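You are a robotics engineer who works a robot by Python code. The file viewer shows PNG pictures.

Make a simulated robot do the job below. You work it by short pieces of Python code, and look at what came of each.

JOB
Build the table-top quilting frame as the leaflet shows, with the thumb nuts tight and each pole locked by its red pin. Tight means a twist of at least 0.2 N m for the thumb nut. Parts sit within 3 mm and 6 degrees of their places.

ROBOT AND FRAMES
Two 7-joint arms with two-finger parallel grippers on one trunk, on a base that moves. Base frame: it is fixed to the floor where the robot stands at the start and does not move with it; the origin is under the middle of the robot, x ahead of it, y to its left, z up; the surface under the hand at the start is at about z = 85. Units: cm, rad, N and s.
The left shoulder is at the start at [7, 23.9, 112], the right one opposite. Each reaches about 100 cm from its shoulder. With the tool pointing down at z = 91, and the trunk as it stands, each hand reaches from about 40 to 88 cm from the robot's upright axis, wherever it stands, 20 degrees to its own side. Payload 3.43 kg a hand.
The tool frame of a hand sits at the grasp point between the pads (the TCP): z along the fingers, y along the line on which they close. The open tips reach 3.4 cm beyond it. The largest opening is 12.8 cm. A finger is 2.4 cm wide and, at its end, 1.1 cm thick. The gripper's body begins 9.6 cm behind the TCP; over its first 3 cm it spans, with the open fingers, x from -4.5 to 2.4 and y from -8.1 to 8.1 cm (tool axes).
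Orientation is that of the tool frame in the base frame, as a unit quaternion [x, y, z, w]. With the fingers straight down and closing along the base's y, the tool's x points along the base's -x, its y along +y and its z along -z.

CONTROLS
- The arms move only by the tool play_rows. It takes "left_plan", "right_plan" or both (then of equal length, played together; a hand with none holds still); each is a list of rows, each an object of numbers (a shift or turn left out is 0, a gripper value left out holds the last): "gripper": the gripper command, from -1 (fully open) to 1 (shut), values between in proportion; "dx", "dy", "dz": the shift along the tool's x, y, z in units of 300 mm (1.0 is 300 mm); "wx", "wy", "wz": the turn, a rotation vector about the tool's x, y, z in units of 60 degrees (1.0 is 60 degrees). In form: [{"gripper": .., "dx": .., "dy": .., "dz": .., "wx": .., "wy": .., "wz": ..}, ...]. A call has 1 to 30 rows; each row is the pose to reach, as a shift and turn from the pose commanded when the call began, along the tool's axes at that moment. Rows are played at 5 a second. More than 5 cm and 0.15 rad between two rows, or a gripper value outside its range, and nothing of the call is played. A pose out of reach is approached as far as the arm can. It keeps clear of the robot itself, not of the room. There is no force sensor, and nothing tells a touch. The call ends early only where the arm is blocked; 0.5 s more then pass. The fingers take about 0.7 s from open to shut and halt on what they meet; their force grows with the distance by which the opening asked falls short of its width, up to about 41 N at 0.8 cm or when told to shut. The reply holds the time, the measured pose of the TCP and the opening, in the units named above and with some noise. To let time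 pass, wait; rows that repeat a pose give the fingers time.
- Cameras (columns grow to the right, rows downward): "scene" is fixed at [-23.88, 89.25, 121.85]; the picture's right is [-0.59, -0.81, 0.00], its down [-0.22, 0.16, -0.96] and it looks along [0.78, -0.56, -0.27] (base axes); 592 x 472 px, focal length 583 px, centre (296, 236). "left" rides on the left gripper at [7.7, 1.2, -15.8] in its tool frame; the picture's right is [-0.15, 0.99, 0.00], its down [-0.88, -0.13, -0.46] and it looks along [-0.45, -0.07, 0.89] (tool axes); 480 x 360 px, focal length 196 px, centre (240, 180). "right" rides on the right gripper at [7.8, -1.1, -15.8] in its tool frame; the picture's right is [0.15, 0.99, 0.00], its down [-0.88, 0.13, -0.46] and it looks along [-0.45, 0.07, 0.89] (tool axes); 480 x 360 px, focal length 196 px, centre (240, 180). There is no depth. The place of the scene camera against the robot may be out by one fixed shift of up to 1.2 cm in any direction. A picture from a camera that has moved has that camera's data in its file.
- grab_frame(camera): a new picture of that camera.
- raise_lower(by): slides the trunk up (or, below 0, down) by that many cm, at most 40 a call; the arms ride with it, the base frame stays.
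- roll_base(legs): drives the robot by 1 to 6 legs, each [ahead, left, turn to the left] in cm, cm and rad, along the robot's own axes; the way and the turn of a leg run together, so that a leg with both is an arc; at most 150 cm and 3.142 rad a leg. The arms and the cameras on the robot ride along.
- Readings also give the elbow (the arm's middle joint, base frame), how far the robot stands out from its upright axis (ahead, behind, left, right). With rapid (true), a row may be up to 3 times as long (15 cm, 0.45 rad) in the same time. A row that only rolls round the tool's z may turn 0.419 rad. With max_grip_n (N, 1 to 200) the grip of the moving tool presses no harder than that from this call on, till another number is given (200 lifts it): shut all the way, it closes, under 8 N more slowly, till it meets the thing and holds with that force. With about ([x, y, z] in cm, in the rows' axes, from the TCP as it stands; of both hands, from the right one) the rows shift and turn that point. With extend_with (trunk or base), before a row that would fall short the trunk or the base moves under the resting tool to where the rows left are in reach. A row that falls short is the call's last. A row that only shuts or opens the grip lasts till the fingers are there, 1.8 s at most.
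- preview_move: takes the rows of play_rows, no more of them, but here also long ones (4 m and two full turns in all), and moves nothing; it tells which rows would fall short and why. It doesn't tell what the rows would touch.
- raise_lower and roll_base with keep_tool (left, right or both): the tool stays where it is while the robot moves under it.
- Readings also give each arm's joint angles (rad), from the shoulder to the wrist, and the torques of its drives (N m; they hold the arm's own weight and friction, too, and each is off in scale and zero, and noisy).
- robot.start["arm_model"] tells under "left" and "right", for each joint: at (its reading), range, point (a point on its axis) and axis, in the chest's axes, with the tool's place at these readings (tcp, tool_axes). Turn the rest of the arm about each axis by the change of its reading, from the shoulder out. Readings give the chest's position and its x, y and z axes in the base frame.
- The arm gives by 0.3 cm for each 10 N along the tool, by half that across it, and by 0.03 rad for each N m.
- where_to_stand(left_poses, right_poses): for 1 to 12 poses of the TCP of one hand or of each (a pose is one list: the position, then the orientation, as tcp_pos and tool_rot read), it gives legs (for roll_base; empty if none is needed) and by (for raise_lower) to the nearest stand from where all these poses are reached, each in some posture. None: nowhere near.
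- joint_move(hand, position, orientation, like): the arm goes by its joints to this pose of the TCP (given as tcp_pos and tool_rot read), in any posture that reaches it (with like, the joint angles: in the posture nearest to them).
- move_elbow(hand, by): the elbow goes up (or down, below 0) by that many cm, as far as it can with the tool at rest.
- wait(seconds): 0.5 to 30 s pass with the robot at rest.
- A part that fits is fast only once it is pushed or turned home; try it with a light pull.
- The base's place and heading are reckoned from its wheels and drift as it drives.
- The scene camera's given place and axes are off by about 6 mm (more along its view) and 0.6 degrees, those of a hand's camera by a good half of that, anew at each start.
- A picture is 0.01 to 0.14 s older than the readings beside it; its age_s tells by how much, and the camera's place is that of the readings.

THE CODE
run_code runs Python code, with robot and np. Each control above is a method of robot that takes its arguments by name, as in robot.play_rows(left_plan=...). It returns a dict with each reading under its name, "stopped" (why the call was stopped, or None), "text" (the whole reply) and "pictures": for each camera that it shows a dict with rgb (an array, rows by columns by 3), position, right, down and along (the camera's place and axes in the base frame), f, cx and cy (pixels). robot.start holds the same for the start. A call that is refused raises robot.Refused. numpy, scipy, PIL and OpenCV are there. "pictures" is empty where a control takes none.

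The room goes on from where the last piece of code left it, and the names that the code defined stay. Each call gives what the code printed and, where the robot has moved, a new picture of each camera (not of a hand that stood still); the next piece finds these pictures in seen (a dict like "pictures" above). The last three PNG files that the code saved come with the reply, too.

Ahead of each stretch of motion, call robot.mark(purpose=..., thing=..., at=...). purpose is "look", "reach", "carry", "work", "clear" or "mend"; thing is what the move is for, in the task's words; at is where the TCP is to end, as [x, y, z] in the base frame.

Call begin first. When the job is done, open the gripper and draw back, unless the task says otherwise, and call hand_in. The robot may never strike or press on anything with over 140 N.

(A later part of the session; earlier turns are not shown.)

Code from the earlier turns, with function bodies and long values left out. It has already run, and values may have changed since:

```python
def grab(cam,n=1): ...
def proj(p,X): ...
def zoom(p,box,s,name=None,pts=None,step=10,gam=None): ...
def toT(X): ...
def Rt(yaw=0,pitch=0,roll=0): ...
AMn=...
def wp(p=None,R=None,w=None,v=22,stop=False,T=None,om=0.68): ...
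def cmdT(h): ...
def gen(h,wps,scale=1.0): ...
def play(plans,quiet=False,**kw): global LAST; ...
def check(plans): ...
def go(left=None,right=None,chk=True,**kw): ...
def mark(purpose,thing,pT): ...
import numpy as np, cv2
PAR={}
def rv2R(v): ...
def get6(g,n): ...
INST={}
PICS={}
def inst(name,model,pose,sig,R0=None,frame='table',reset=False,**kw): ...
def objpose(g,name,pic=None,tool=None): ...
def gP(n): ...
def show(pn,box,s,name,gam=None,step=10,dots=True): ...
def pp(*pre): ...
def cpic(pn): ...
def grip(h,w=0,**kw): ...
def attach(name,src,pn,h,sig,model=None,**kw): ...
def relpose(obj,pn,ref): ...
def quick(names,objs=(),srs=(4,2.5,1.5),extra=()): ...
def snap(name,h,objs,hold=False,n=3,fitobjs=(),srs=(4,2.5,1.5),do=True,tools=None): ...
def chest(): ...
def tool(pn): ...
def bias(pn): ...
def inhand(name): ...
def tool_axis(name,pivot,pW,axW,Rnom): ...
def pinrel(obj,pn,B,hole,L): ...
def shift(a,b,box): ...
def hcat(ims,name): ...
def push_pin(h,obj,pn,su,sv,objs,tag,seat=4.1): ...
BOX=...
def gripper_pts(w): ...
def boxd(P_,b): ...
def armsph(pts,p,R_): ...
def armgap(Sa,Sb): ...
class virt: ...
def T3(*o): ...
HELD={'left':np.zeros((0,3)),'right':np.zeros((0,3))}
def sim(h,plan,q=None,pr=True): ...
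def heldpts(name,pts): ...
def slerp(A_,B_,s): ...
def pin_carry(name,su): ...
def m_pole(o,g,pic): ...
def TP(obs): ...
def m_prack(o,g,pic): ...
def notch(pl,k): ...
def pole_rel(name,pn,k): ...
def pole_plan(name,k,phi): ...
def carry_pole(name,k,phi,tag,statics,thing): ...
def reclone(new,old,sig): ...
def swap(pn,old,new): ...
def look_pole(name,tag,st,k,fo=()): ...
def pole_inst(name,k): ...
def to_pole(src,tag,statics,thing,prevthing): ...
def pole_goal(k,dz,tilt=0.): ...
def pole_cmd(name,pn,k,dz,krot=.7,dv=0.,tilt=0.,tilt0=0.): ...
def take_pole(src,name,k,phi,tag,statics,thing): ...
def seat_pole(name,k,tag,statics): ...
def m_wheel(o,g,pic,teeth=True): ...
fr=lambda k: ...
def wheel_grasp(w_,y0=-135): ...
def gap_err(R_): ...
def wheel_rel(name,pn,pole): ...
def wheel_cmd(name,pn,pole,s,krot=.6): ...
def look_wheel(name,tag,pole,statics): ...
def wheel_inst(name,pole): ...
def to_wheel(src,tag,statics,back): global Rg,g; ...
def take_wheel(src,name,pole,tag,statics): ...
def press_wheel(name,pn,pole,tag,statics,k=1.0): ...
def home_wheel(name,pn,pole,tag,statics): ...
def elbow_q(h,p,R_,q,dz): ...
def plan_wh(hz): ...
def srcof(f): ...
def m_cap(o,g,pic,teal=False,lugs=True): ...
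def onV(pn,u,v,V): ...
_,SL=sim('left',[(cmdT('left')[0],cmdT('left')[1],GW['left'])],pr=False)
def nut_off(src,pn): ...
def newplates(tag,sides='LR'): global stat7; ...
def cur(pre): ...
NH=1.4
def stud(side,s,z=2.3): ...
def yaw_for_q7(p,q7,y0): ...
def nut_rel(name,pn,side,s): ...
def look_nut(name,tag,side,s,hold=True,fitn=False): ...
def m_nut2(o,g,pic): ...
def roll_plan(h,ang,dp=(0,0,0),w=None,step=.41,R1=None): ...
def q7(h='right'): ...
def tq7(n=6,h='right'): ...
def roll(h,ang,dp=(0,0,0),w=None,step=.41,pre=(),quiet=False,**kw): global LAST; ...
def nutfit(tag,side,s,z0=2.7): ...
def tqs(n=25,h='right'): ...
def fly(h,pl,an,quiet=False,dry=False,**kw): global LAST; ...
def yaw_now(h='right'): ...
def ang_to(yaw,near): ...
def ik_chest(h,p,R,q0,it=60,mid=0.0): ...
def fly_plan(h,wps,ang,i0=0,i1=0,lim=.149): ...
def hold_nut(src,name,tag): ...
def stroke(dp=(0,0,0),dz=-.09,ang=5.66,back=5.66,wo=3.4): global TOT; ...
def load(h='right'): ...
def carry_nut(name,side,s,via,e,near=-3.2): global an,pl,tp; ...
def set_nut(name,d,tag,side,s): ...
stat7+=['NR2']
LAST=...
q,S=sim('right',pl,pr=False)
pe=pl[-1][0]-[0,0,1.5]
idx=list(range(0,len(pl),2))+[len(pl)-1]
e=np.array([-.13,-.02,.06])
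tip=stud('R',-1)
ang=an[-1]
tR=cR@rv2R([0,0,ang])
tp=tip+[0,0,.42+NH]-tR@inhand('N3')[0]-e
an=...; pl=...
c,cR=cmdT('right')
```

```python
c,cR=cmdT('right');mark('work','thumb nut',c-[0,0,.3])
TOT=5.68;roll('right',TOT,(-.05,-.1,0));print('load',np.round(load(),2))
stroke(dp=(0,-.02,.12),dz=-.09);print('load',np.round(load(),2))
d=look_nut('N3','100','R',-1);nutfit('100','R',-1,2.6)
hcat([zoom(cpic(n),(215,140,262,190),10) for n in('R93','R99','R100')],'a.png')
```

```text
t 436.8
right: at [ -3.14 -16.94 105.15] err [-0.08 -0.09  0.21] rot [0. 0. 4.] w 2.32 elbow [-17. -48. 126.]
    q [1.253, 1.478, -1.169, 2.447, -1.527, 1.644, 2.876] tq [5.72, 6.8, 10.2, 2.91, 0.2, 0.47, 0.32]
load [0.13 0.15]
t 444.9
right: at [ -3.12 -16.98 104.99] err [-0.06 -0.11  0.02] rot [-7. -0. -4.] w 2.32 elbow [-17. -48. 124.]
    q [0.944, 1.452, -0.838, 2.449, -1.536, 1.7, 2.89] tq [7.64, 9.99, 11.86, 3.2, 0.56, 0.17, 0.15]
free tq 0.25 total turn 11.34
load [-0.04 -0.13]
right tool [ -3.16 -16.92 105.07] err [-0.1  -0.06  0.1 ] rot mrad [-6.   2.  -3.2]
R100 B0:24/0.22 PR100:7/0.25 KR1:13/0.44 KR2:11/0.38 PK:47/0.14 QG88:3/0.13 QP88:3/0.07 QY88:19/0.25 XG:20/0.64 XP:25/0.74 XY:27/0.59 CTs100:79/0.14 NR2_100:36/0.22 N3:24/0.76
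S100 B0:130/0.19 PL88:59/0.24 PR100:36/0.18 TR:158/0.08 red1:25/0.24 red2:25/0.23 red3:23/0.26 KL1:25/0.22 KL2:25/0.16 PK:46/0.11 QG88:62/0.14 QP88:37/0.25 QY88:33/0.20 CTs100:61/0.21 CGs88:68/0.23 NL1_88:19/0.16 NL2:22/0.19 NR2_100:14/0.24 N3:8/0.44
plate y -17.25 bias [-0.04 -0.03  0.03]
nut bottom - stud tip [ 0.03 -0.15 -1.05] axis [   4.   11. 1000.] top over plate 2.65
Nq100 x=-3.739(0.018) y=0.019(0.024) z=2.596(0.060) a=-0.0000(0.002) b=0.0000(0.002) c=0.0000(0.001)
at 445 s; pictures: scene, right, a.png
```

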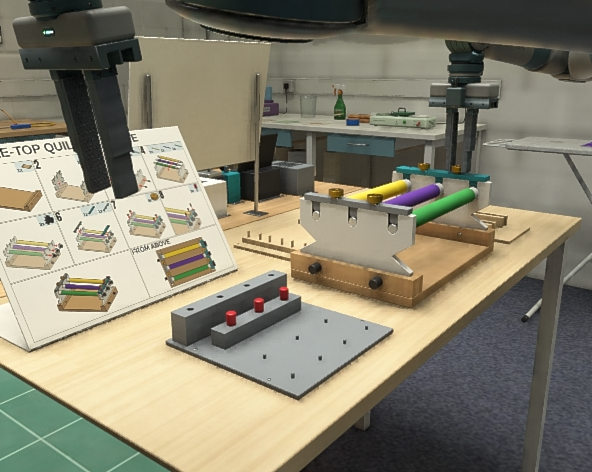

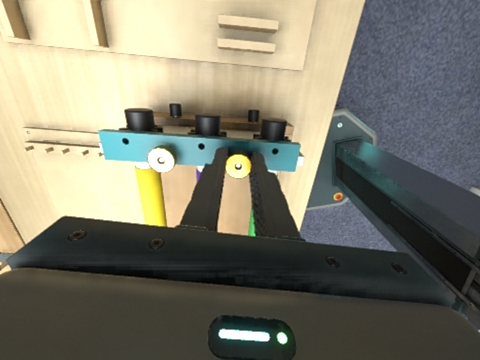

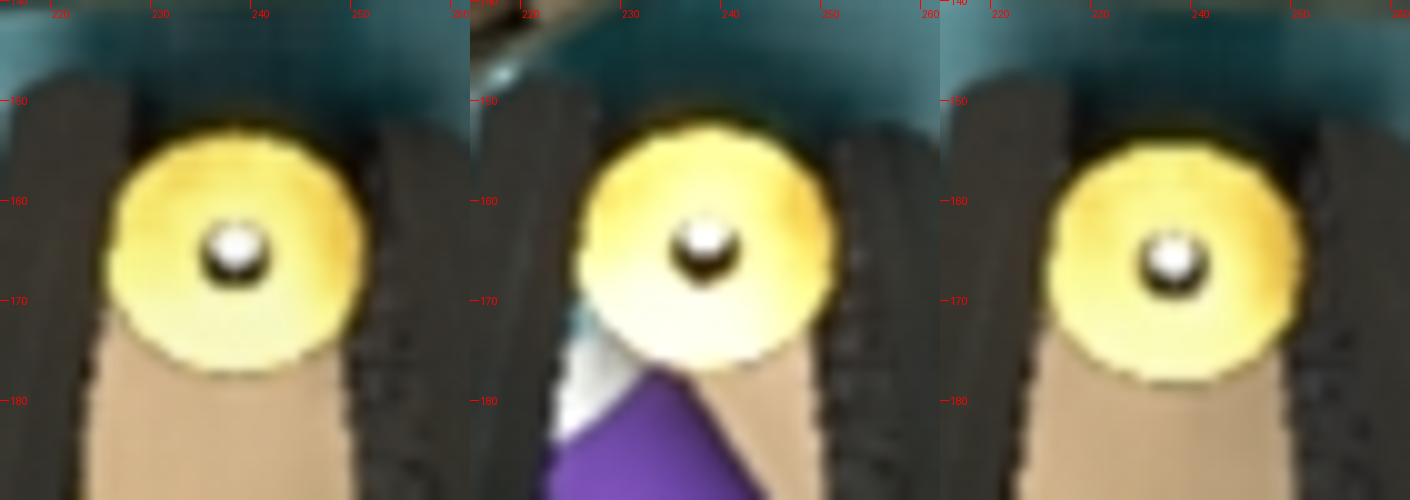

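```python
stroke(dp=(0,-.02,.02),dz=-.08);print('load',np.round(load(),2))
stroke(dp=(0,0,.02),dz=-.08);print('load',np.round(load(),2))
if np.mean(load())<.3:
    stroke(dp=(0,0,.02),dz=-.05);print('load',np.round(load(),2))
d=look_nut('N3','101','R',-1);nutfit('101','R',-1,2.45)
hcat([zoom(cpic(n),(215,140,262,190),10) for n in('R95','R100','R101')],'a.png')
```

```text
t 453.1
right: at [ -3.14 -17.03 105.1 ] err [-0.07 -0.15  0.19] rot [-6. -2. -6.] w 2.33 elbow [-17. -48. 123.]
    q [0.766, 1.429, -0.641, 2.45, -1.541, 1.735, 2.89] tq [7.9, 11.73, 10.32, 2.36, 0.41, 0.29, 0.25]
free tq 0.2 total turn 17.0
load [ 0.06 -0.18]
t 461.2
right: at [ -3.04 -17.1  104.91] err [ 0.03 -0.21  0.06] rot [-3. -2. -1.] w 2.3 elbow [-17. -48. 123.]
    q [0.761, 1.426, -0.623, 2.449, -1.532, 1.744, 2.889] tq [7.95, 11.83, 12.01, 2.43, 0.36, 0.03, 0.4]
free tq 0.15 total turn 22.66
load [ 0.21 -0.04]
t 469.3
right: at [ -3.11 -17.03 104.82] err [-0.04 -0.15 -0.  ] rot [-2. -1.  7.] w 2.32 elbow [-17. -47. 123.]
    q [0.648, 1.415, -0.543, 2.452, -1.571, 1.735, 2.873] tq [7.52, 14.18, 11.68, 2.84, 0.45, 0.15, 0.7]
free tq 0.24 total turn 28.32
load [0.51 0.24]
right tool [ -3.31 -16.93 104.95] err [-0.24 -0.05  0.12] rot mrad [-0.2 -0.3  7.8]
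R101 B0:27/0.26 PR101:7/0.12 KR1:14/0.47 KR2:11/0.36 PK:46/0.14 QG88:5/0.21 QP88:4/0.79 QY88:19/0.21 XG:19/0.86 XP:26/0.96 XY:19/0.46 CTs101:79/0.18 NR2_101:37/0.19 N3:26/0.44
S101 B0:129/0.19 PL88:59/0.23 PR101:36/0.18 TR:159/0.09 red1:25/0.24 red2:25/0.23 red3:23/0.26 KL1:25/0.20 KL2:25/0.16 PK:46/0.11 QG88:65/0.16 QP88:37/0.24 QY88:34/0.19 CTs101:60/0.23 CGs88:69/0.20 NL1_88:17/0.16 NL2:21/0.23 NR2_101:15/0.11 N3:8/0.46
plate y -17.31 bias [-0.07 -0.02  0.02]
nut bottom - stud tip [ 0.03 -0.08 -1.21] axis [   1.    4. 1000.] top over plate 2.494
Nq101 x=-3.745(0.017) y=0.006(0.024) z=2.432(0.062) a=-0.0000(0.002) b=0.0000(0.002) c=0.0000(0.001)
at 469 s; pictures: scene, a.png
```

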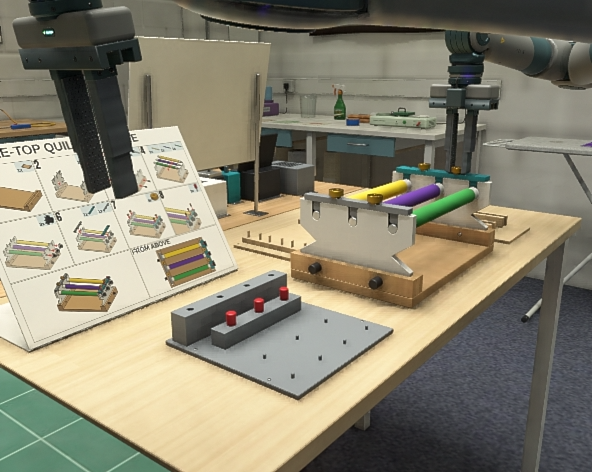

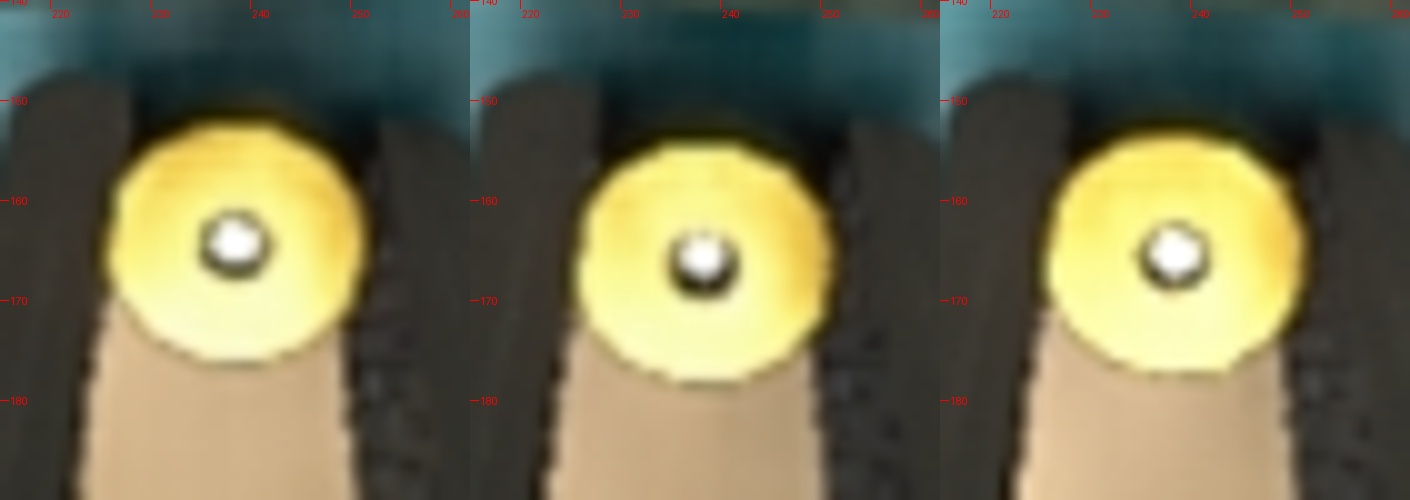

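```python
HELD['right']=np.zeros((0,3))
inst('NR1','nut',[-3.75,0,2.41,0,0,0],[.03,.03,.04,.002,.002,.001],frame=cur('PR'),reset=True);stat7+=['NR1']
p=stud('R',-1,2.41);BOX['sR1']=([p[0]-1.15,p[1]-1.15,101],[p[0]+1.15,p[1]+1.15,102.55])
print(toT(LAST['chest position']),LAST['trunk travel left (down, up)'],toT(LAST['left_tcp_pos']),toT(LAST['left_elbow']),LAST['left_joint angles'])
print(AMn['right']['rg'].T)
Rp=Rt(180,15);print(Rp,yaw_now())
def pin_grasp(src): return get6(gP,src)[:3]-[0,0,1.25]-Rp[:,2]*3.4-Rp[:,0]*(-.15)
def armcl(S): return [float(round(min((boxd(s[:27,:3],BOX[k])-s[:27,3]).min() for k in('CGs','CTs','sL1','sL2','sR1','sR2','QG','QP','QY')),1)) for s in S]
c,cR=cmdT('right');g=pin_grasp('red3');print(g)
plan=gen('right',[wp(w=3.4,T=.1,stop=True),wp(c+[0,0,4],v=18),wp((4,-3,109),slerp(cR,Rp,.4),v=24),wp((4,26,109),slerp(cR,Rp,.9),w=2.8,v=24),wp(g+[0,0,9],Rp,v=20)])
q,S=sim('right',plan);print(armcl(S));check({'right':plan})
for dz in(8,14):
    q1,el=elbow_q('right',plan[-1][0],Rp,q,dz);print(dz,q1,el)
    q2,S=sim('right',[(g+[0,0,z],Rp,2.8) for z in(6,3,0)],q1);print(armcl(S))
```

```text
[-48.75  12.05 127.9 ] [-75.7, 18.3] [  1.96  63.74 113.09] [-30.63  75.59 129.4 ] [1.606, 0.915, -1.389, 1.531, 1.751, -1.717, -1.204]
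[[-1.15 -0.4  -2.57  0.03 -2.86 -2.01 -3.  ]
 [ 2.97  2.57  2.57  2.51  2.86  2.01  3.  ]]
[[ 0.97 -0.   -0.26]
 [-0.   -1.    0.  ]
 [-0.26  0.   -0.97]] 86.49286152698157
[ 3.36 34.22 92.03]
right 18 rows; margin (0.01, 6, 6) q end [ 1.24  0.07 -1.17  1.41 -1.7   1.88  1.57] elbow [  4.   2. 115.] {'fing-PR': (1.4, 0), 'fing-QG': (2.4, 0), 'fing-QP': (2.4, 0), 'fing-XG': (1.6, 0), 'fing-XP': (1.6, 0), 'fing-sR1': (0.5, 0), 'fing-CTs': (0.3, 0), 'fing-sL2': (2.8, 11)}
[14.8, 16.3, 18.7, 18.8, 17.9, 16.2, 14.8, 13.3, 11.2, 8.9, 7.5, 7.5, 8.7, 11.0, 11.1, 10.1, 9.4, 9.3]
8 [ 1.46  0.12 -1.51  1.41 -1.43  1.6   1.57] [  5.9    0.59 123.29]
right 3 rows; margin (0.44, 6, 0) q end [ 1.35  0.11 -1.58  1.35 -1.52  1.5   1.51] elbow [  5.   1. 118.] {'fing-holder': (1.6, 2), 'fing-red3': (0.8, 2), 'fing-redh': (0.2, 2), 'fing-red2': (2.6, 2), 'fing-tray': (2.5, 2)}
[13.4, 11.1, 8.7]
14 [ 1.62  0.11 -1.77  1.41 -1.22  1.4   1.52] [  6.     1.06 129.51]
right 3 rows; margin (0.49, 2, 2) q end [ 1.5   0.09 -1.84  1.35 -1.31  1.31  1.48] elbow [  6.   2. 124.] {'fing-holder': (1.6, 2), 'fing-red3': (0.8, 2), 'fing-redh': (0.2, 2), 'fing-red2': (2.6, 2), 'fing-tray': (2.5, 2)}
[15.1, 13.4, 11.1]
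at 469 s; pictures: scene
```

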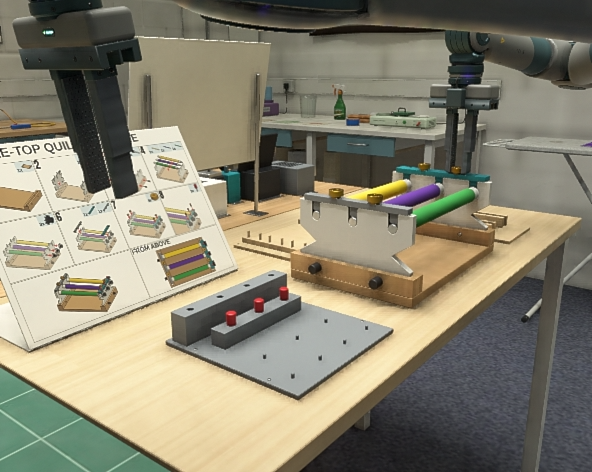

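```python
def pin_grasp(src): return get6(gP,src)[:3]-[0,0,1.15]-Rp[:,2]*3.4+Rp[:,0]*.15
def hole(s,z=0): p,R_=objpose(gP,cur('CT'));return p+R_@[s*7.5,-PAR['cap.py'],z]
g=pin_grasp('red3');off=g-(get6(gP,'red3')[:3]-[0,0,PAR['red.h']]);print(off)
q1,el=elbow_q('right',plan[-1][0],Rp,q,13);q_=q1
def lin(a,b,n): return [(np.array(a)+(np.array(b)-a)*t,Rp,2.) for t in np.linspace(0,1,n)[1:]]
for src,s in(('red3',-1),('red2',0),('red1',1)):
    g_=pin_grasp(src);h_=hole(s)+off
    path=lin(g_+[0,0,9],g_,4)+lin(g_,g_+[0,0,9],4)+lin(g_+[0,0,9],[3,27,111.5],5)+lin([3,27,111.5],h_+[1,3,5.5],10)+lin(h_+[1,3,5.5],h_+[0,0,3],3)+lin(h_+[0,0,3],h_,3)
    q_,S=sim('right',path,q_);print(src,h_,min(armcl(S)),armgap(S,SL))
    q_,S=sim('right',lin(h_,h_+[1,3,5.5],3)+lin(h_+[1,3,5.5],[3,27,110],10)+lin([3,27,110],g_+[0,5.8,9],5),q_,pr=False)
```

```text
[1.02 0.   3.88]
right 23 rows; margin (0.18, 4, 20) q end [ 1.72  1.46 -1.73  2.33 -1.33  1.66  1.16] elbow [-16. -48. 128.] {'fing-holder': (1.6, 2), 'fing-red3': (0.5, 2), 'fing-redh': (0.3, 2), 'fing-tray': (2.6, 2), 'fing-sR1': (0.8, 22), 'fing-PR': (1.3, 22), 'fing-CTs': (0.2, 22), 'fing-QG': (2.4, 22), 'fing-XG': (1.6, 22)}
red3 [ -5.78 -18.21 104.96] 10.7 (np.float64(19.8), 5)
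right 23 rows; margin (0.25, 6, 18) q end [ 1.7   1.35 -1.72  2.1  -1.34  1.67  1.04] elbow [-12. -45. 129.] {'fing-holder': (1.6, 2), 'fing-red2': (0.5, 2), 'fing-redh': (0.3, 2), 'fing-tray': (2.6, 2), 'fing-sR1': (1.6, 22), 'fing-sR2': (0.9, 22), 'fing-PR': (1.3, 22), 'fing-CTs': (0.3, 22), 'fing-QP': (2.4, 22), 'fing-XP': (1.6, 22)}
red2 [  1.72 -18.15 105.  ] 11.5 (np.float64(14.0), 1)
right 23 rows; margin (0.18, 2, 2) q end [ 1.68  1.23 -1.71  1.85 -1.34  1.69  0.91] elbow [ -8. -42. 129.] {'fing-holder': (1.5, 2), 'fing-red1': (0.5, 2), 'fing-redh': (0.3, 2), 'fing-tray': (2.6, 2), 'fing-PR': (1.3, 22), 'fing-sR2': (1.6, 22), 'fing-CTs': (0.3, 22), 'fing-QY': (2.4, 22), 'fing-XY': (1.6, 22)}
red1 [  9.22 -18.1  105.03] 12.1 (np.float64(8.3), 1)
at 469 s; pictures: none, as the robot has not moved
```

```python
c,cR=cmdT('right');g=pin_grasp('red3');e=np.array([-.3,-.1,.02])
mark('clear','thumb nut',c+[0,0,4])
plan=gen('right',[wp(w=3.4,T=.1,stop=True),wp(c+[0,0,4],v=18),wp((4,-3,109),slerp(cR,Rp,.4),v=24),wp((4,26,109),slerp(cR,Rp,.9),w=2.8,v=24),wp(g-e+[0,0,9],Rp,v=20)])
check({'right':plan});mark('reach','red pin',g);play({'right':plan})
ez=toT(LAST['right_elbow'])[2]
if ez<124:
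    LAST=robot.move_elbow(hand='right',by=float(129-ez));print(LAST['stopped'],toT(LAST['right_elbow']),LAST['right_joint angles'])
trayobjs=['TR','red1','red2','red3','B0','KL1','KL2',cur('PL'),cur('CG')]
snap('R102h','right',trayobjs,do=True);b=bias('R102h');print(b)
plan=gen('right',[wp(g-e,v=9)]);q,S=sim('right',plan);print(armcl(S))
```

```text
t 474.3 rows 18
right: at [  3.65  34.25 101.02] err [-0.   -0.07 -0.09] rot [-6. -1. -5.] w 2.82 elbow [  5.   0. 121.]
    q [1.381, 0.126, -1.391, 1.424, -1.522, 1.696, 1.587] tq [20.45, 1.82, 14.33, 3.31, -0.06, 0.06, 0.06]
None [  6.2    0.49 125.04] [1.503, 0.138, -1.567, 1.426, -1.382, 1.557, 1.571]
right tool [  3.32  34.39 101.1 ] err [-0.34  0.06 -0.  ] rot mrad [-5.2 -1.8 -3.8]
R102h TR:146/0.20 red1:25/0.13 red2:24/0.12 red3:24/0.17 B0:70/0.17 KL1:21/0.23 KL2:24/0.21 PL88:47/0.35 CGs88:66/0.22 Fright:39/0.14
(array([-0.23, -0.07,  0.12]), array([-0.01, -0.  , -0.  ]))
right 7 rows; margin (0.45, 6, 0) q end [ 1.38  0.11 -1.63  1.34 -1.47  1.46  1.5 ] elbow [  5.   1. 120.] {'fing-holder': (1.3, 6), 'fing-red3': (0.6, 5), 'fing-redh': (0.5, 6), 'fing-red2': (2.5, 5), 'fing-tray': (2.6, 6)}
[16.3, 15.1, 13.7, 12.3, 10.9, 9.7, 9.5]
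at 475 s; pictures: scene, right
```

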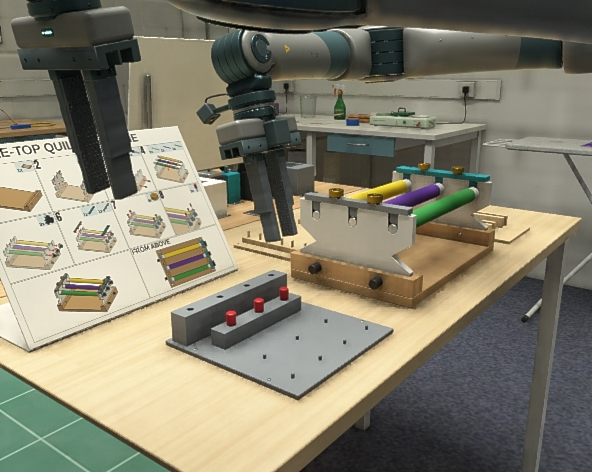

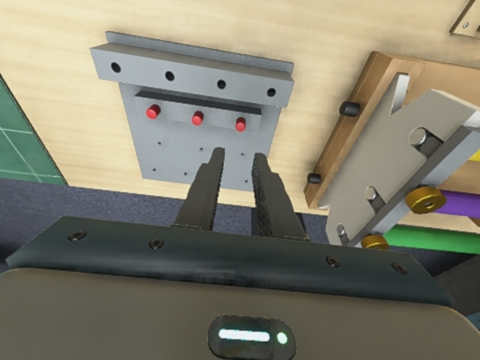

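```python
e=np.array([-.27,-.07,.08]);Rpc=rv2R([.005,.001,.003])@Rp
go(right=[wp(g-e,Rpc,v=9)])
def pin_off(src,pn):
    p=get6(gP,src)[:3];tp_,tR_=tool(pn);d=pin_grasp(src)-tp_;print('wanted-tool',d,'head top in tool',tR_.T@(p-tp_),'bias',bias(pn));return d
snap('R102','right',trayobjs);d=pin_off('red3','R102')
show('R102',(190,120,290,200),8,'a.png')
```

```text
t 477.0 rows 7
right: at [ 3.56 34.28 92.2 ] err [-0.07 -0.01  0.15] rot [ 2. -0.  0.] w 2.82 elbow [  5.   0. 120.]
    q [1.384, 0.127, -1.632, 1.379, -1.478, 1.456, 1.513] tq [20.76, 0.86, 12.82, 4.01, 0.0, 0.02, 0.25]
right tool [ 3.34 34.3  92.24] err [-0.28  0.01  0.19] rot mrad [ 0.  -0.7  3.3]
R102 TR:110/0.17 red1:24/0.16 red2:24/0.13 red3:24/0.19 B0:47/0.12 KL1:21/0.32 KL2:23/0.30 PL88:5/0.32 Fright:37/0.14
wanted-tool [ 0.05 -0.05 -0.11] head top in tool [-0.37  0.05  2.38] bias (array([-0.32, -0.02,  0.19]), array([-0., -0.,  0.]))
at 477 s; pictures: scene, right, a.png
```

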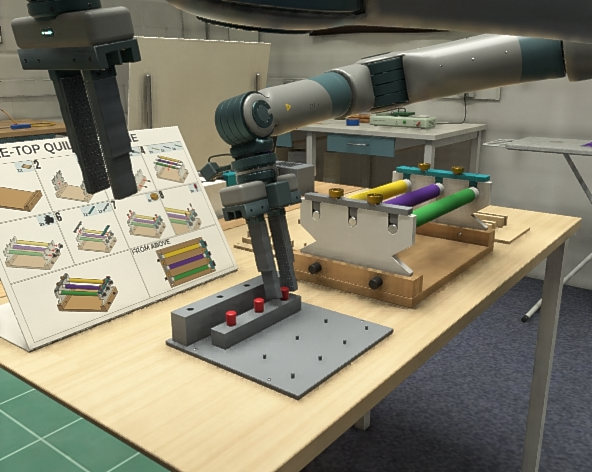

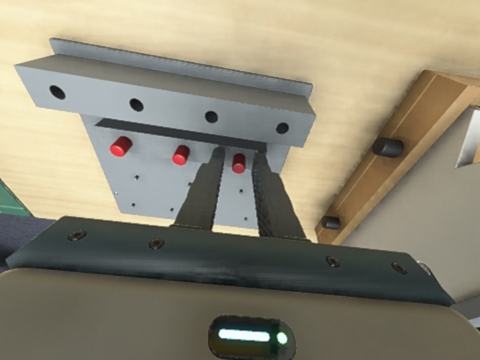

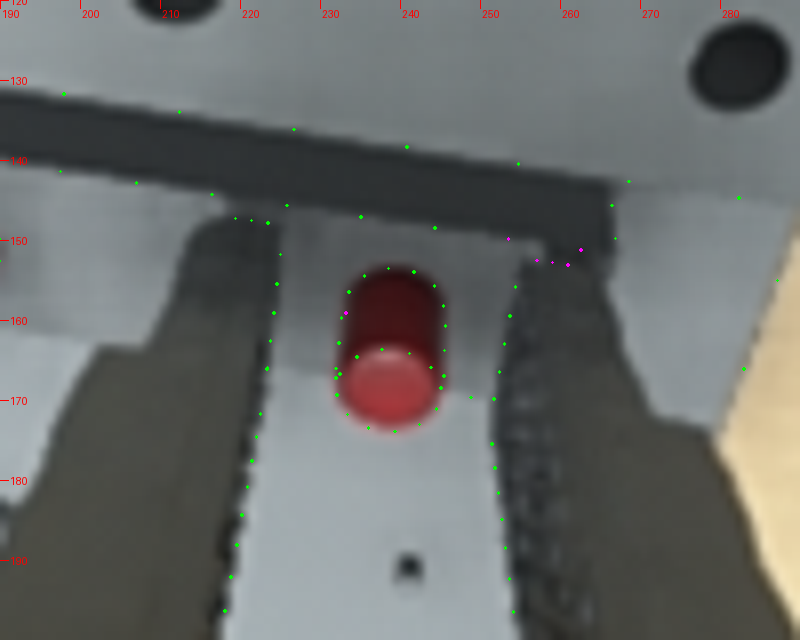

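```python
def take_pin(src,name,tag,d):
    c,cR=cmdT('right')
    if np.abs(d).max()>.09: play({'right':[(c+d*[.5,1,1],cR,2.2),(c+d*[.5,1,1],cR,0)]})
    else: grip('right',0)
    trayobjs.remove(src);stat7.remove(src);BOX.pop(src)
    pic=snap('R'+tag,'right',trayobjs,True)
    attach(name,src,'R'+tag,'right',[.06,.1,.04,.01,.015,.01]);pic['objs'].append(name);quick(['R'+tag],[name],srs=(2.5,1.5));pp(name)
    v=get6(gP,name);I=INST[name];inst(name+'s','pin',[*v[:3],0,0,0],[.03,.03,.03,.008,.015,.01],R0=rv2R(v[3:])@I['R0'],frame='right',reset=True,k='red',shaft=True)
    HELD['right']=heldpts(name,[[.68*np.cos(a),.68*np.sin(a),-PAR['red.h']] for a in np.arange(8)*np.pi/4]+[[0,0,-PAR['red.h']-PAR['red.sl']]])
def carry_pin(name,s,e,gap=.5):
    global plan,tp,tR
    c,cR=cmdT('right');tp,tR=tool_axis(name,[0,0,-PAR['red.h']-PAR['red.sl']],hole(s,gap),np.array([0,0,1.]),Rp);tp=tp-e
    plan=gen('right',[wp(c+[0,0,2.8],v=7),wp(c+[0,0,6],v=18),wp((4,27,112),slerp(cR,tR,.3),v=24),wp(tp+[1,6,4],tR,v=24),wp(tp+[0,0,2],v=15),wp(tp,v=6)]);q,S=sim('right',plan);print(min(armcl(S)))
    check({'right':plan+[(tp-[0,0,3],tR,0)]})
take_pin('red3','D3','103',d)
carry_pin('D3',-1,np.array([-.1,0,.05]),.55)
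```

```text
t 477.8 rows 2
right: at [ 3.52 34.16 92.07] err [-0.13 -0.09  0.14] rot [ 2. -0.  0.] w 1.22 elbow [  5.   1. 120.]
    q [1.382, 0.127, -1.634, 1.377, -1.478, 1.456, 1.511] tq [19.74, 1.16, 13.42, 2.83, -0.2, 0.19, 0.08]
right tool [ 3.29 34.23 92.14] err [-0.36 -0.01  0.21] rot mrad [0.2 0.3 1.4]
R103 TR:109/0.21 red1:24/0.17 red2:24/0.08 B0:47/0.13 KL1:23/0.31 KL2:23/0.29 PL88:6/0.44
R103 TR:109/0.21 red1:24/0.17 red2:24/0.08 B0:47/0.13 KL1:23/0.31 KL2:23/0.29 PL88:6/0.44 D3:22/0.32
D3 x=-0.350(0.029) y=0.025(0.038) z=2.319(0.039) a=-0.0005(0.010) b=0.0023(0.014) c=0.0001(0.010)
right 22 rows; margin (0.19, 4, 19) q end [ 1.54  1.46 -1.45  2.32 -1.26  1.74  1.17] elbow [-16. -48. 128.] {'held-table': (0.9, 0), 'fing-holder': (1.3, 0), 'held-holder': (2.3, 0), 'fing-redh': (0.5, 0), 'held-redh': (0.0, 0), 'fing-tray': (2.7, 0), 'held-tray': (0.0, 0), 'held-sR1': (2.2, 21), 'held-CTs': (0.5, 21), 'held-PR': (1.6, 21), 'held-QG': (2.6, 21), 'held-XG': (1.8, 21), 'fing-sR1': (2.0, 21)}
9.5
at 478 s; pictures: scene, right
```

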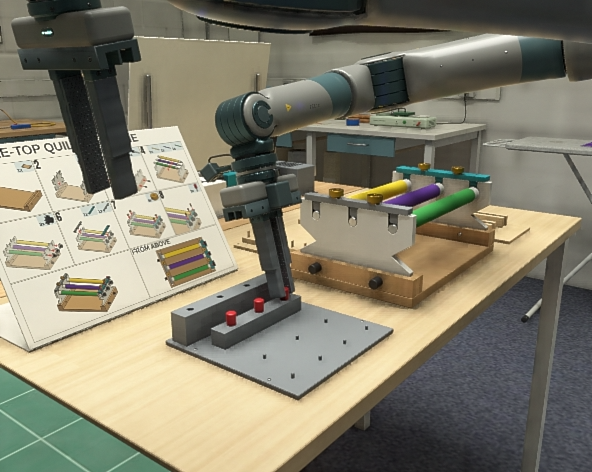

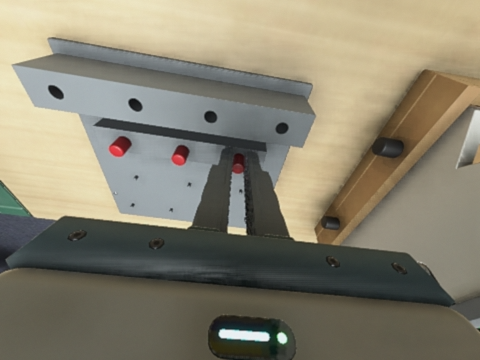

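```python
carry_pin('D3',-1,np.array([-.1,0,.05]),1.15)
mark('carry','red pin',tp-[0,0,3.3]);play({'right':plan})
def look_pin(name,tag,s,fitn=False,extra=()):
    new=newplates(tag,'R')
    snap('R'+tag,'right',stat7+[name],True,do=False);snap('S'+tag,'scene',stat7+[name,'Fright'],do=False,tools={'right':'R'+tag})
    quick(['R'+tag,'S'+tag],new+([name] if fitn else []),extra=extra);print('plate y',round(PAR[cur('PR')+'.y'],2),'bias',bias('R'+tag)[0]);return pin_rel(name,'R'+tag,s)
def pin_rel(name,pn,s):
    p,R_=relpose(name,pn,cur('CT'));o=np.array([s*7.5,-PAR['cap.py'],0]);d=p-R_[:,2]*(PAR['red.h']+PAR['red.sl'])-o
    print('tip - hole',d,'head bottom - hole',p-R_[:,2]*PAR['red.h']-o,'axis',np.round(R_[:,2]*1000));return d
d=look_pin('D3','104',-1,True)
show('R104',(200,110,280,190),10,'a.png',gam=.7);show('S104',(455,140,505,190),18,'b.png',dots=False,gam=.7)
```

```text
right 22 rows; margin (0.19, 4, 20) q end [ 1.55  1.46 -1.44  2.32 -1.25  1.76  1.18] elbow [-16. -47. 128.] {'held-table': (0.9, 0), 'fing-holder': (1.3, 0), 'held-holder': (2.3, 0), 'fing-redh': (0.5, 0), 'held-redh': (0.0, 0), 'fing-tray': (2.7, 0), 'held-tray': (0.0, 0), 'held-sR1': (2.4, 20), 'held-CTs': (1.1, 21), 'held-PR': (2.2, 21), 'held-XG': (2.4, 21), 'fing-sR1': (2.5, 21)}
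9.5
t 483.2 rows 22
right: at [ -5.86 -18.42 108.5 ] err [-0.09 -0.22  0.09] rot [-1.  2.  5.] w 1.22 elbow [-17. -47. 128.]
    q [1.581, 1.473, -1.459, 2.33, -1.239, 1.759, 1.175] tq [7.93, 1.68, 12.69, 1.42, 0.12, 0.16, 0.28]
right tool [ -6.2  -18.28 108.42] err [-0.44 -0.08  0.  ] rot mrad [0.5 2.8 2.4]
R104 B0:17/0.60 KR1:9/0.18 QG88:49/0.23 QP88:39/0.22 XG:15/0.46 XP:14/0.88 CTs104:41/0.12 NR2_104:21/0.32 NR1_104:34/0.27 D3:18/0.42
S104 B0:116/0.21 PL88:59/0.22 PR104:39/0.20 TR:161/0.09 red1:25/0.24 red2:25/0.25 KL1:25/0.17 KL2:25/0.14 PK:46/0.11 QG88:62/0.15 QP88:37/0.30 QY88:33/0.22 CTs104:58/0.22 CGs88:69/0.21 NL1_88:18/0.14 NL2:21/0.21 NR2_104:15/0.30 NR1_104:20/0.43 D3:12/0.46
plate y -17.24 bias [-0.28 -0.08  0.03]
tip - hole [-0.22 -0.14  1.14] head bottom - hole [-0.2  -0.17  3.44] axis [   9.  -14. 1000.]
at 483 s; pictures: scene, right, a.png, b.png
```

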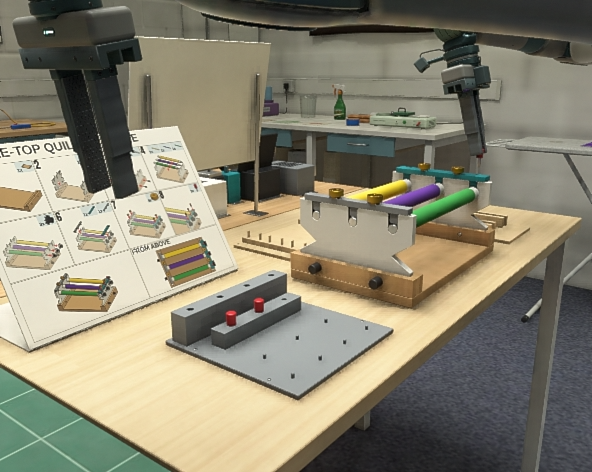

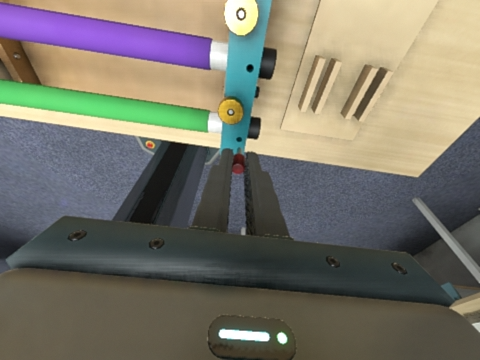

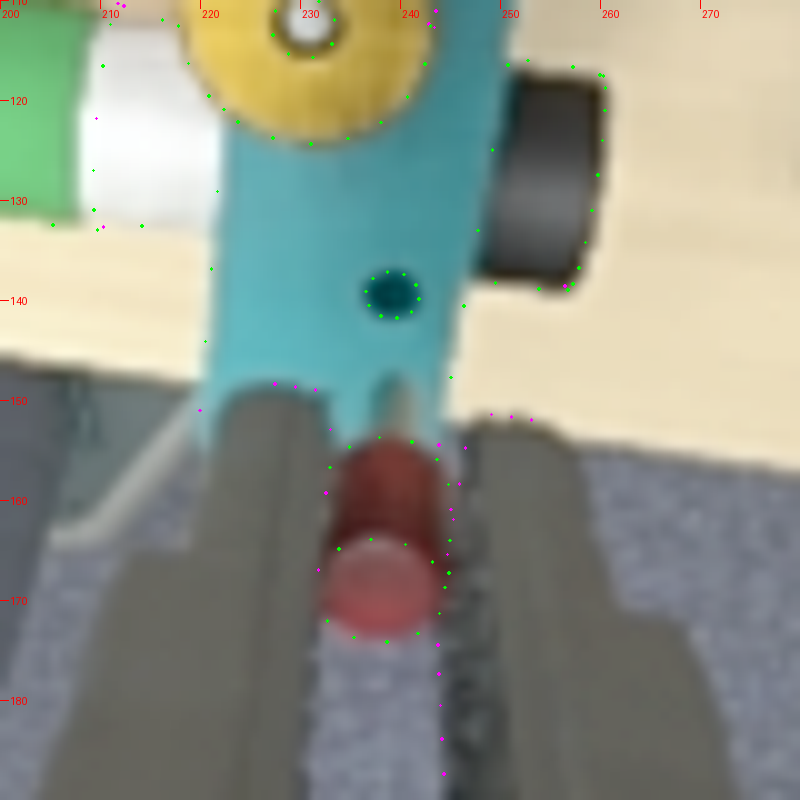

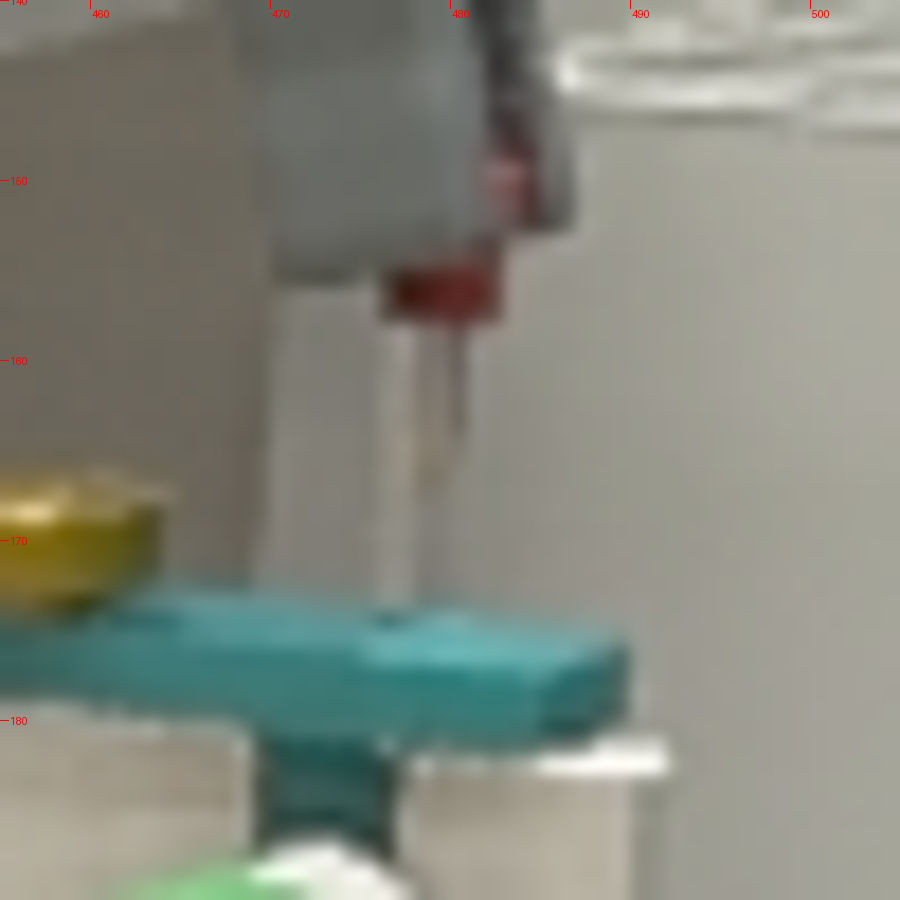

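```python
p,R_=objpose(gP,'D3',PICS['R104'],tool('R104'))
for L in(1.7,1.9,2.1,2.3):
    X=p-R_[:,2]*(PAR['red.h']+L);print(L,proj(cpic('R104'),X),proj(cpic('S104'),X))
print(proj(cpic('S104'),p-R_[:,2]*PAR['red.h']),proj(cpic('S104'),hole(-1)),proj(cpic('R104'),hole(-1)))
pp('D3')
P_=grab('right',10);zoom(P_,(226,134,252,178),22,'a.png',gam=.8)
```

```text
1.7 [239.39 149.76] [478.44 166.46]
1.9 [239.46 148.77] [478.37 167.43]
2.1 [239.53 147.8 ] [478.29 168.39]
2.3 [239.6  146.84] [478.21 169.36]
[479.12 158.2 ] [476.45 174.82] [239.22 139.75]
D3 x=-0.369(0.027) y=-0.009(0.041) z=2.308(0.035) a=-0.0001(0.010) b=-0.0013(0.014) c=0.0000(0.010)
at 483 s; pictures: a.png
```

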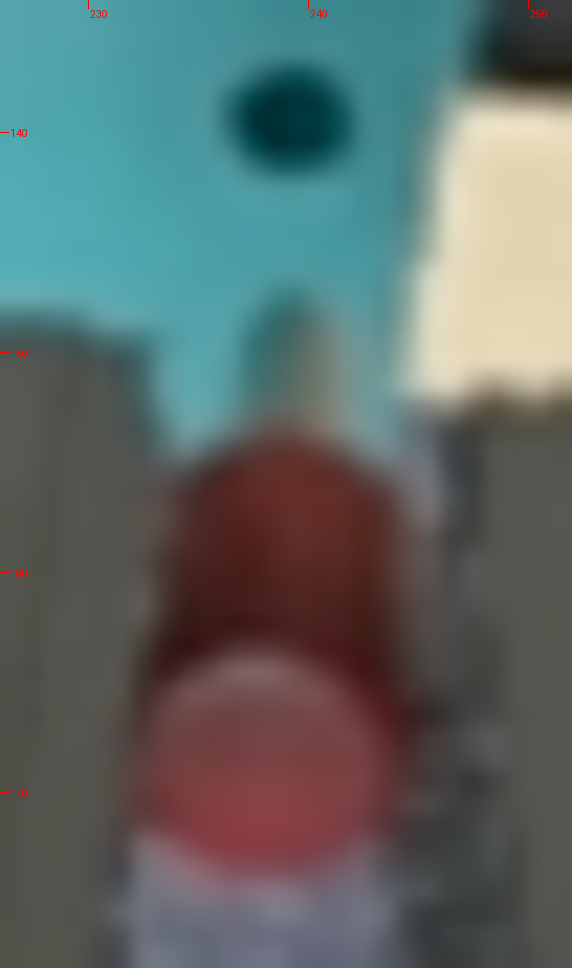

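```python
PAR['red.sl']=2.0
d=pin_rel('D3','R104',-1)
c,cR=cmdT('right');sh=-d*[1,1,0]+[.03,.03,0]
go(right=[wp(c+sh+[0,0,-.7],v=3),wp(c+sh+[0,0,-d[2]-.4],v=2.5)],chk=False)
d=look_pin('D3','105',-1)
show('R105',(226,134,252,178),22,'a.png',gam=.8,dots=False);show('S105',(455,140,505,190),18,'b.png',dots=False,gam=.7)
```

```text
tip - hole [-0.22 -0.14  1.44] head bottom - hole [-0.2  -0.17  3.44] axis [   9.  -14. 1000.]
t 484.8 rows 6
right: at [ -5.73 -18.04 106.63] err [-0.21 -0.02  0.06] rot [1. 2. 1.] w 1.22 elbow [-17. -48. 128.]
    q [1.543, 1.466, -1.478, 2.327, -1.285, 1.721, 1.166] tq [7.72, 1.5, 12.23, 1.29, -0.05, -0.2, 0.17]
right tool [ -5.82 -18.08 106.83] err [-0.31 -0.06  0.26] rot mrad [-0.8  2.4  0.8]
R105 B0:18/0.57 KR1:7/0.23 QG88:45/0.19 QP88:35/0.11 XG:15/0.60 XP:12/0.71 CTs105:38/0.19 NR2_105:27/0.44 NR1_105:33/0.21 D3:18/0.35
S105 B0:116/0.22 PL88:59/0.24 PR105:44/0.17 TR:160/0.09 red1:25/0.24 red2:25/0.24 KL1:25/0.19 KL2:25/0.16 PK:46/0.11 QG88:65/0.17 QP88:40/0.25 QY88:33/0.20 CTs105:61/0.22 CGs88:69/0.26 NL1_88:18/0.18 NL2:21/0.22 NR2_105:17/0.26 NR1_105:20/0.36 D3:12/0.19
plate y -17.25 bias [-0.22 -0.03  0.15]
tip - hole [ 0.08  0.08 -0.29] head bottom - hole [0.1  0.03 1.71] axis [   8.  -22. 1000.]
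at 485 s; pictures: scene, right, a.png, b.png
```

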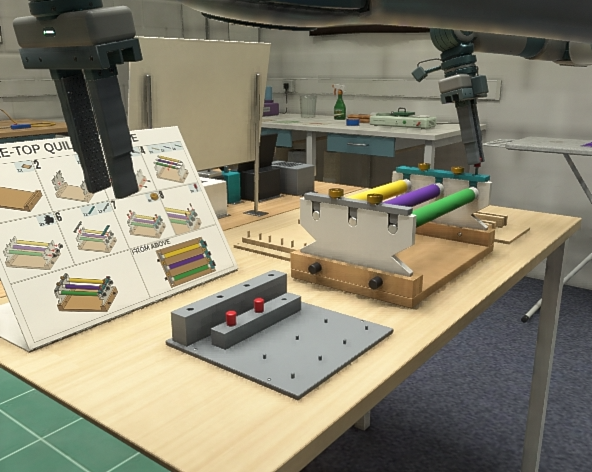

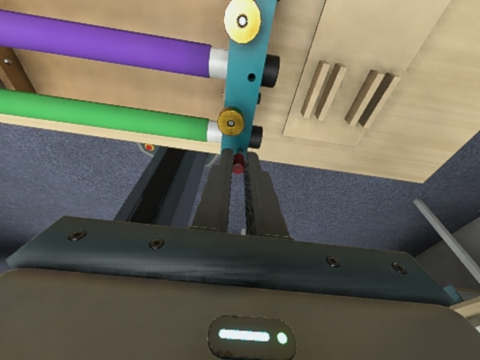

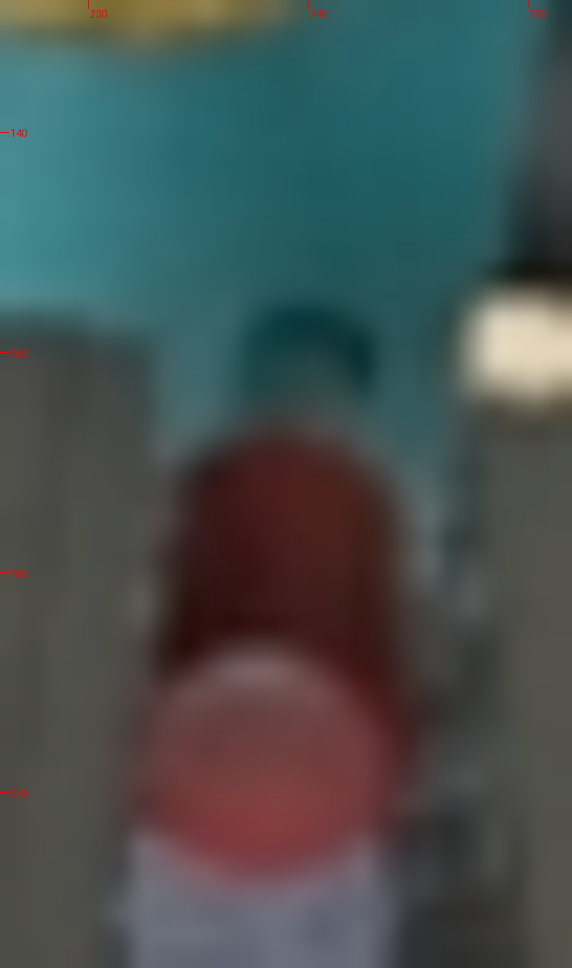

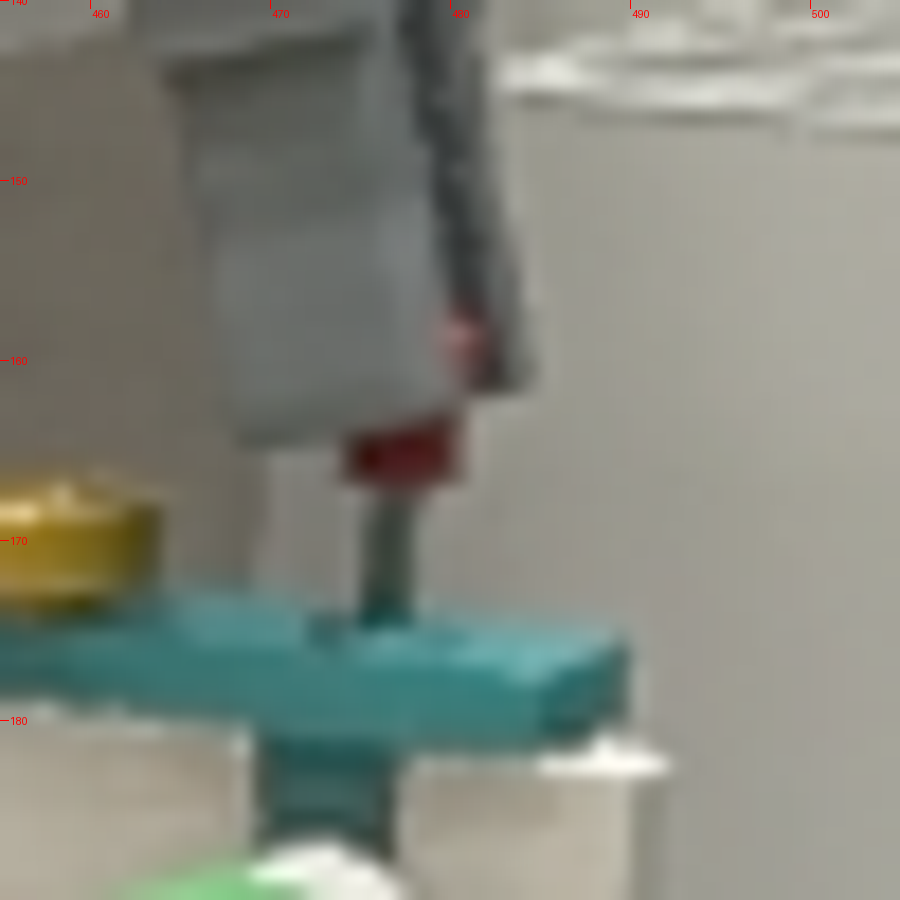

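```python
c,cR=cmdT('right');mark('work','red pin',c-[0,0,1.7])
go(right=[wp(c+[-.04,-.06,-2.08],v=2.5)],chk=False)
d=look_pin('D3','106',-1)
show('R106',(226,134,252,178),22,'a.png',gam=.8,dots=False);show('S106',(455,150,505,195),18,'b.png',dots=False,gam=.7)
```

```text
t 486.1 rows 6
right: at [ -5.77 -18.31 105.04] err [-0.21 -0.23  0.55] rot [ 0. -2.  3.] w 1.22 elbow [-17. -48. 128.]
    q [1.506, 1.473, -1.497, 2.33, -1.326, 1.686, 1.152] tq [5.71, 1.59, 9.14, 3.17, -0.14, -0.33, 0.29]
right tool [ -5.91 -18.19 105.04] err [-0.35 -0.11  0.55] rot mrad [-1.7  1.3  4.1]
R106 B0:9/0.91 KR1:4/0.22 QG88:44/0.19 QP88:33/0.08 XG:11/0.76 XP:10/0.72 CTs106:28/0.22 NR2_106:22/0.57 NR1_106:36/0.26 D3:21/0.53
S106 B0:117/0.21 PL88:59/0.22 PR106:48/0.22 TR:161/0.09 red1:25/0.23 red2:25/0.23 KL1:25/0.18 KL2:25/0.18 PK:46/0.11 QG88:64/0.17 QP88:39/0.23 QY88:35/0.24 CTs106:57/0.20 CGs88:69/0.20 NL1_88:17/0.13 NL2:21/0.27 NR2_106:16/0.26 NR1_106:19/0.46 D3:9/0.57
plate y -17.29 bias [-0.27 -0.08  0.54]
tip - hole [-0.02  0.05 -1.98] head bottom - hole [-0.    0.01  0.02] axis [   7.  -19. 1000.]
at 486 s; pictures: scene, right, a.png, b.png
```

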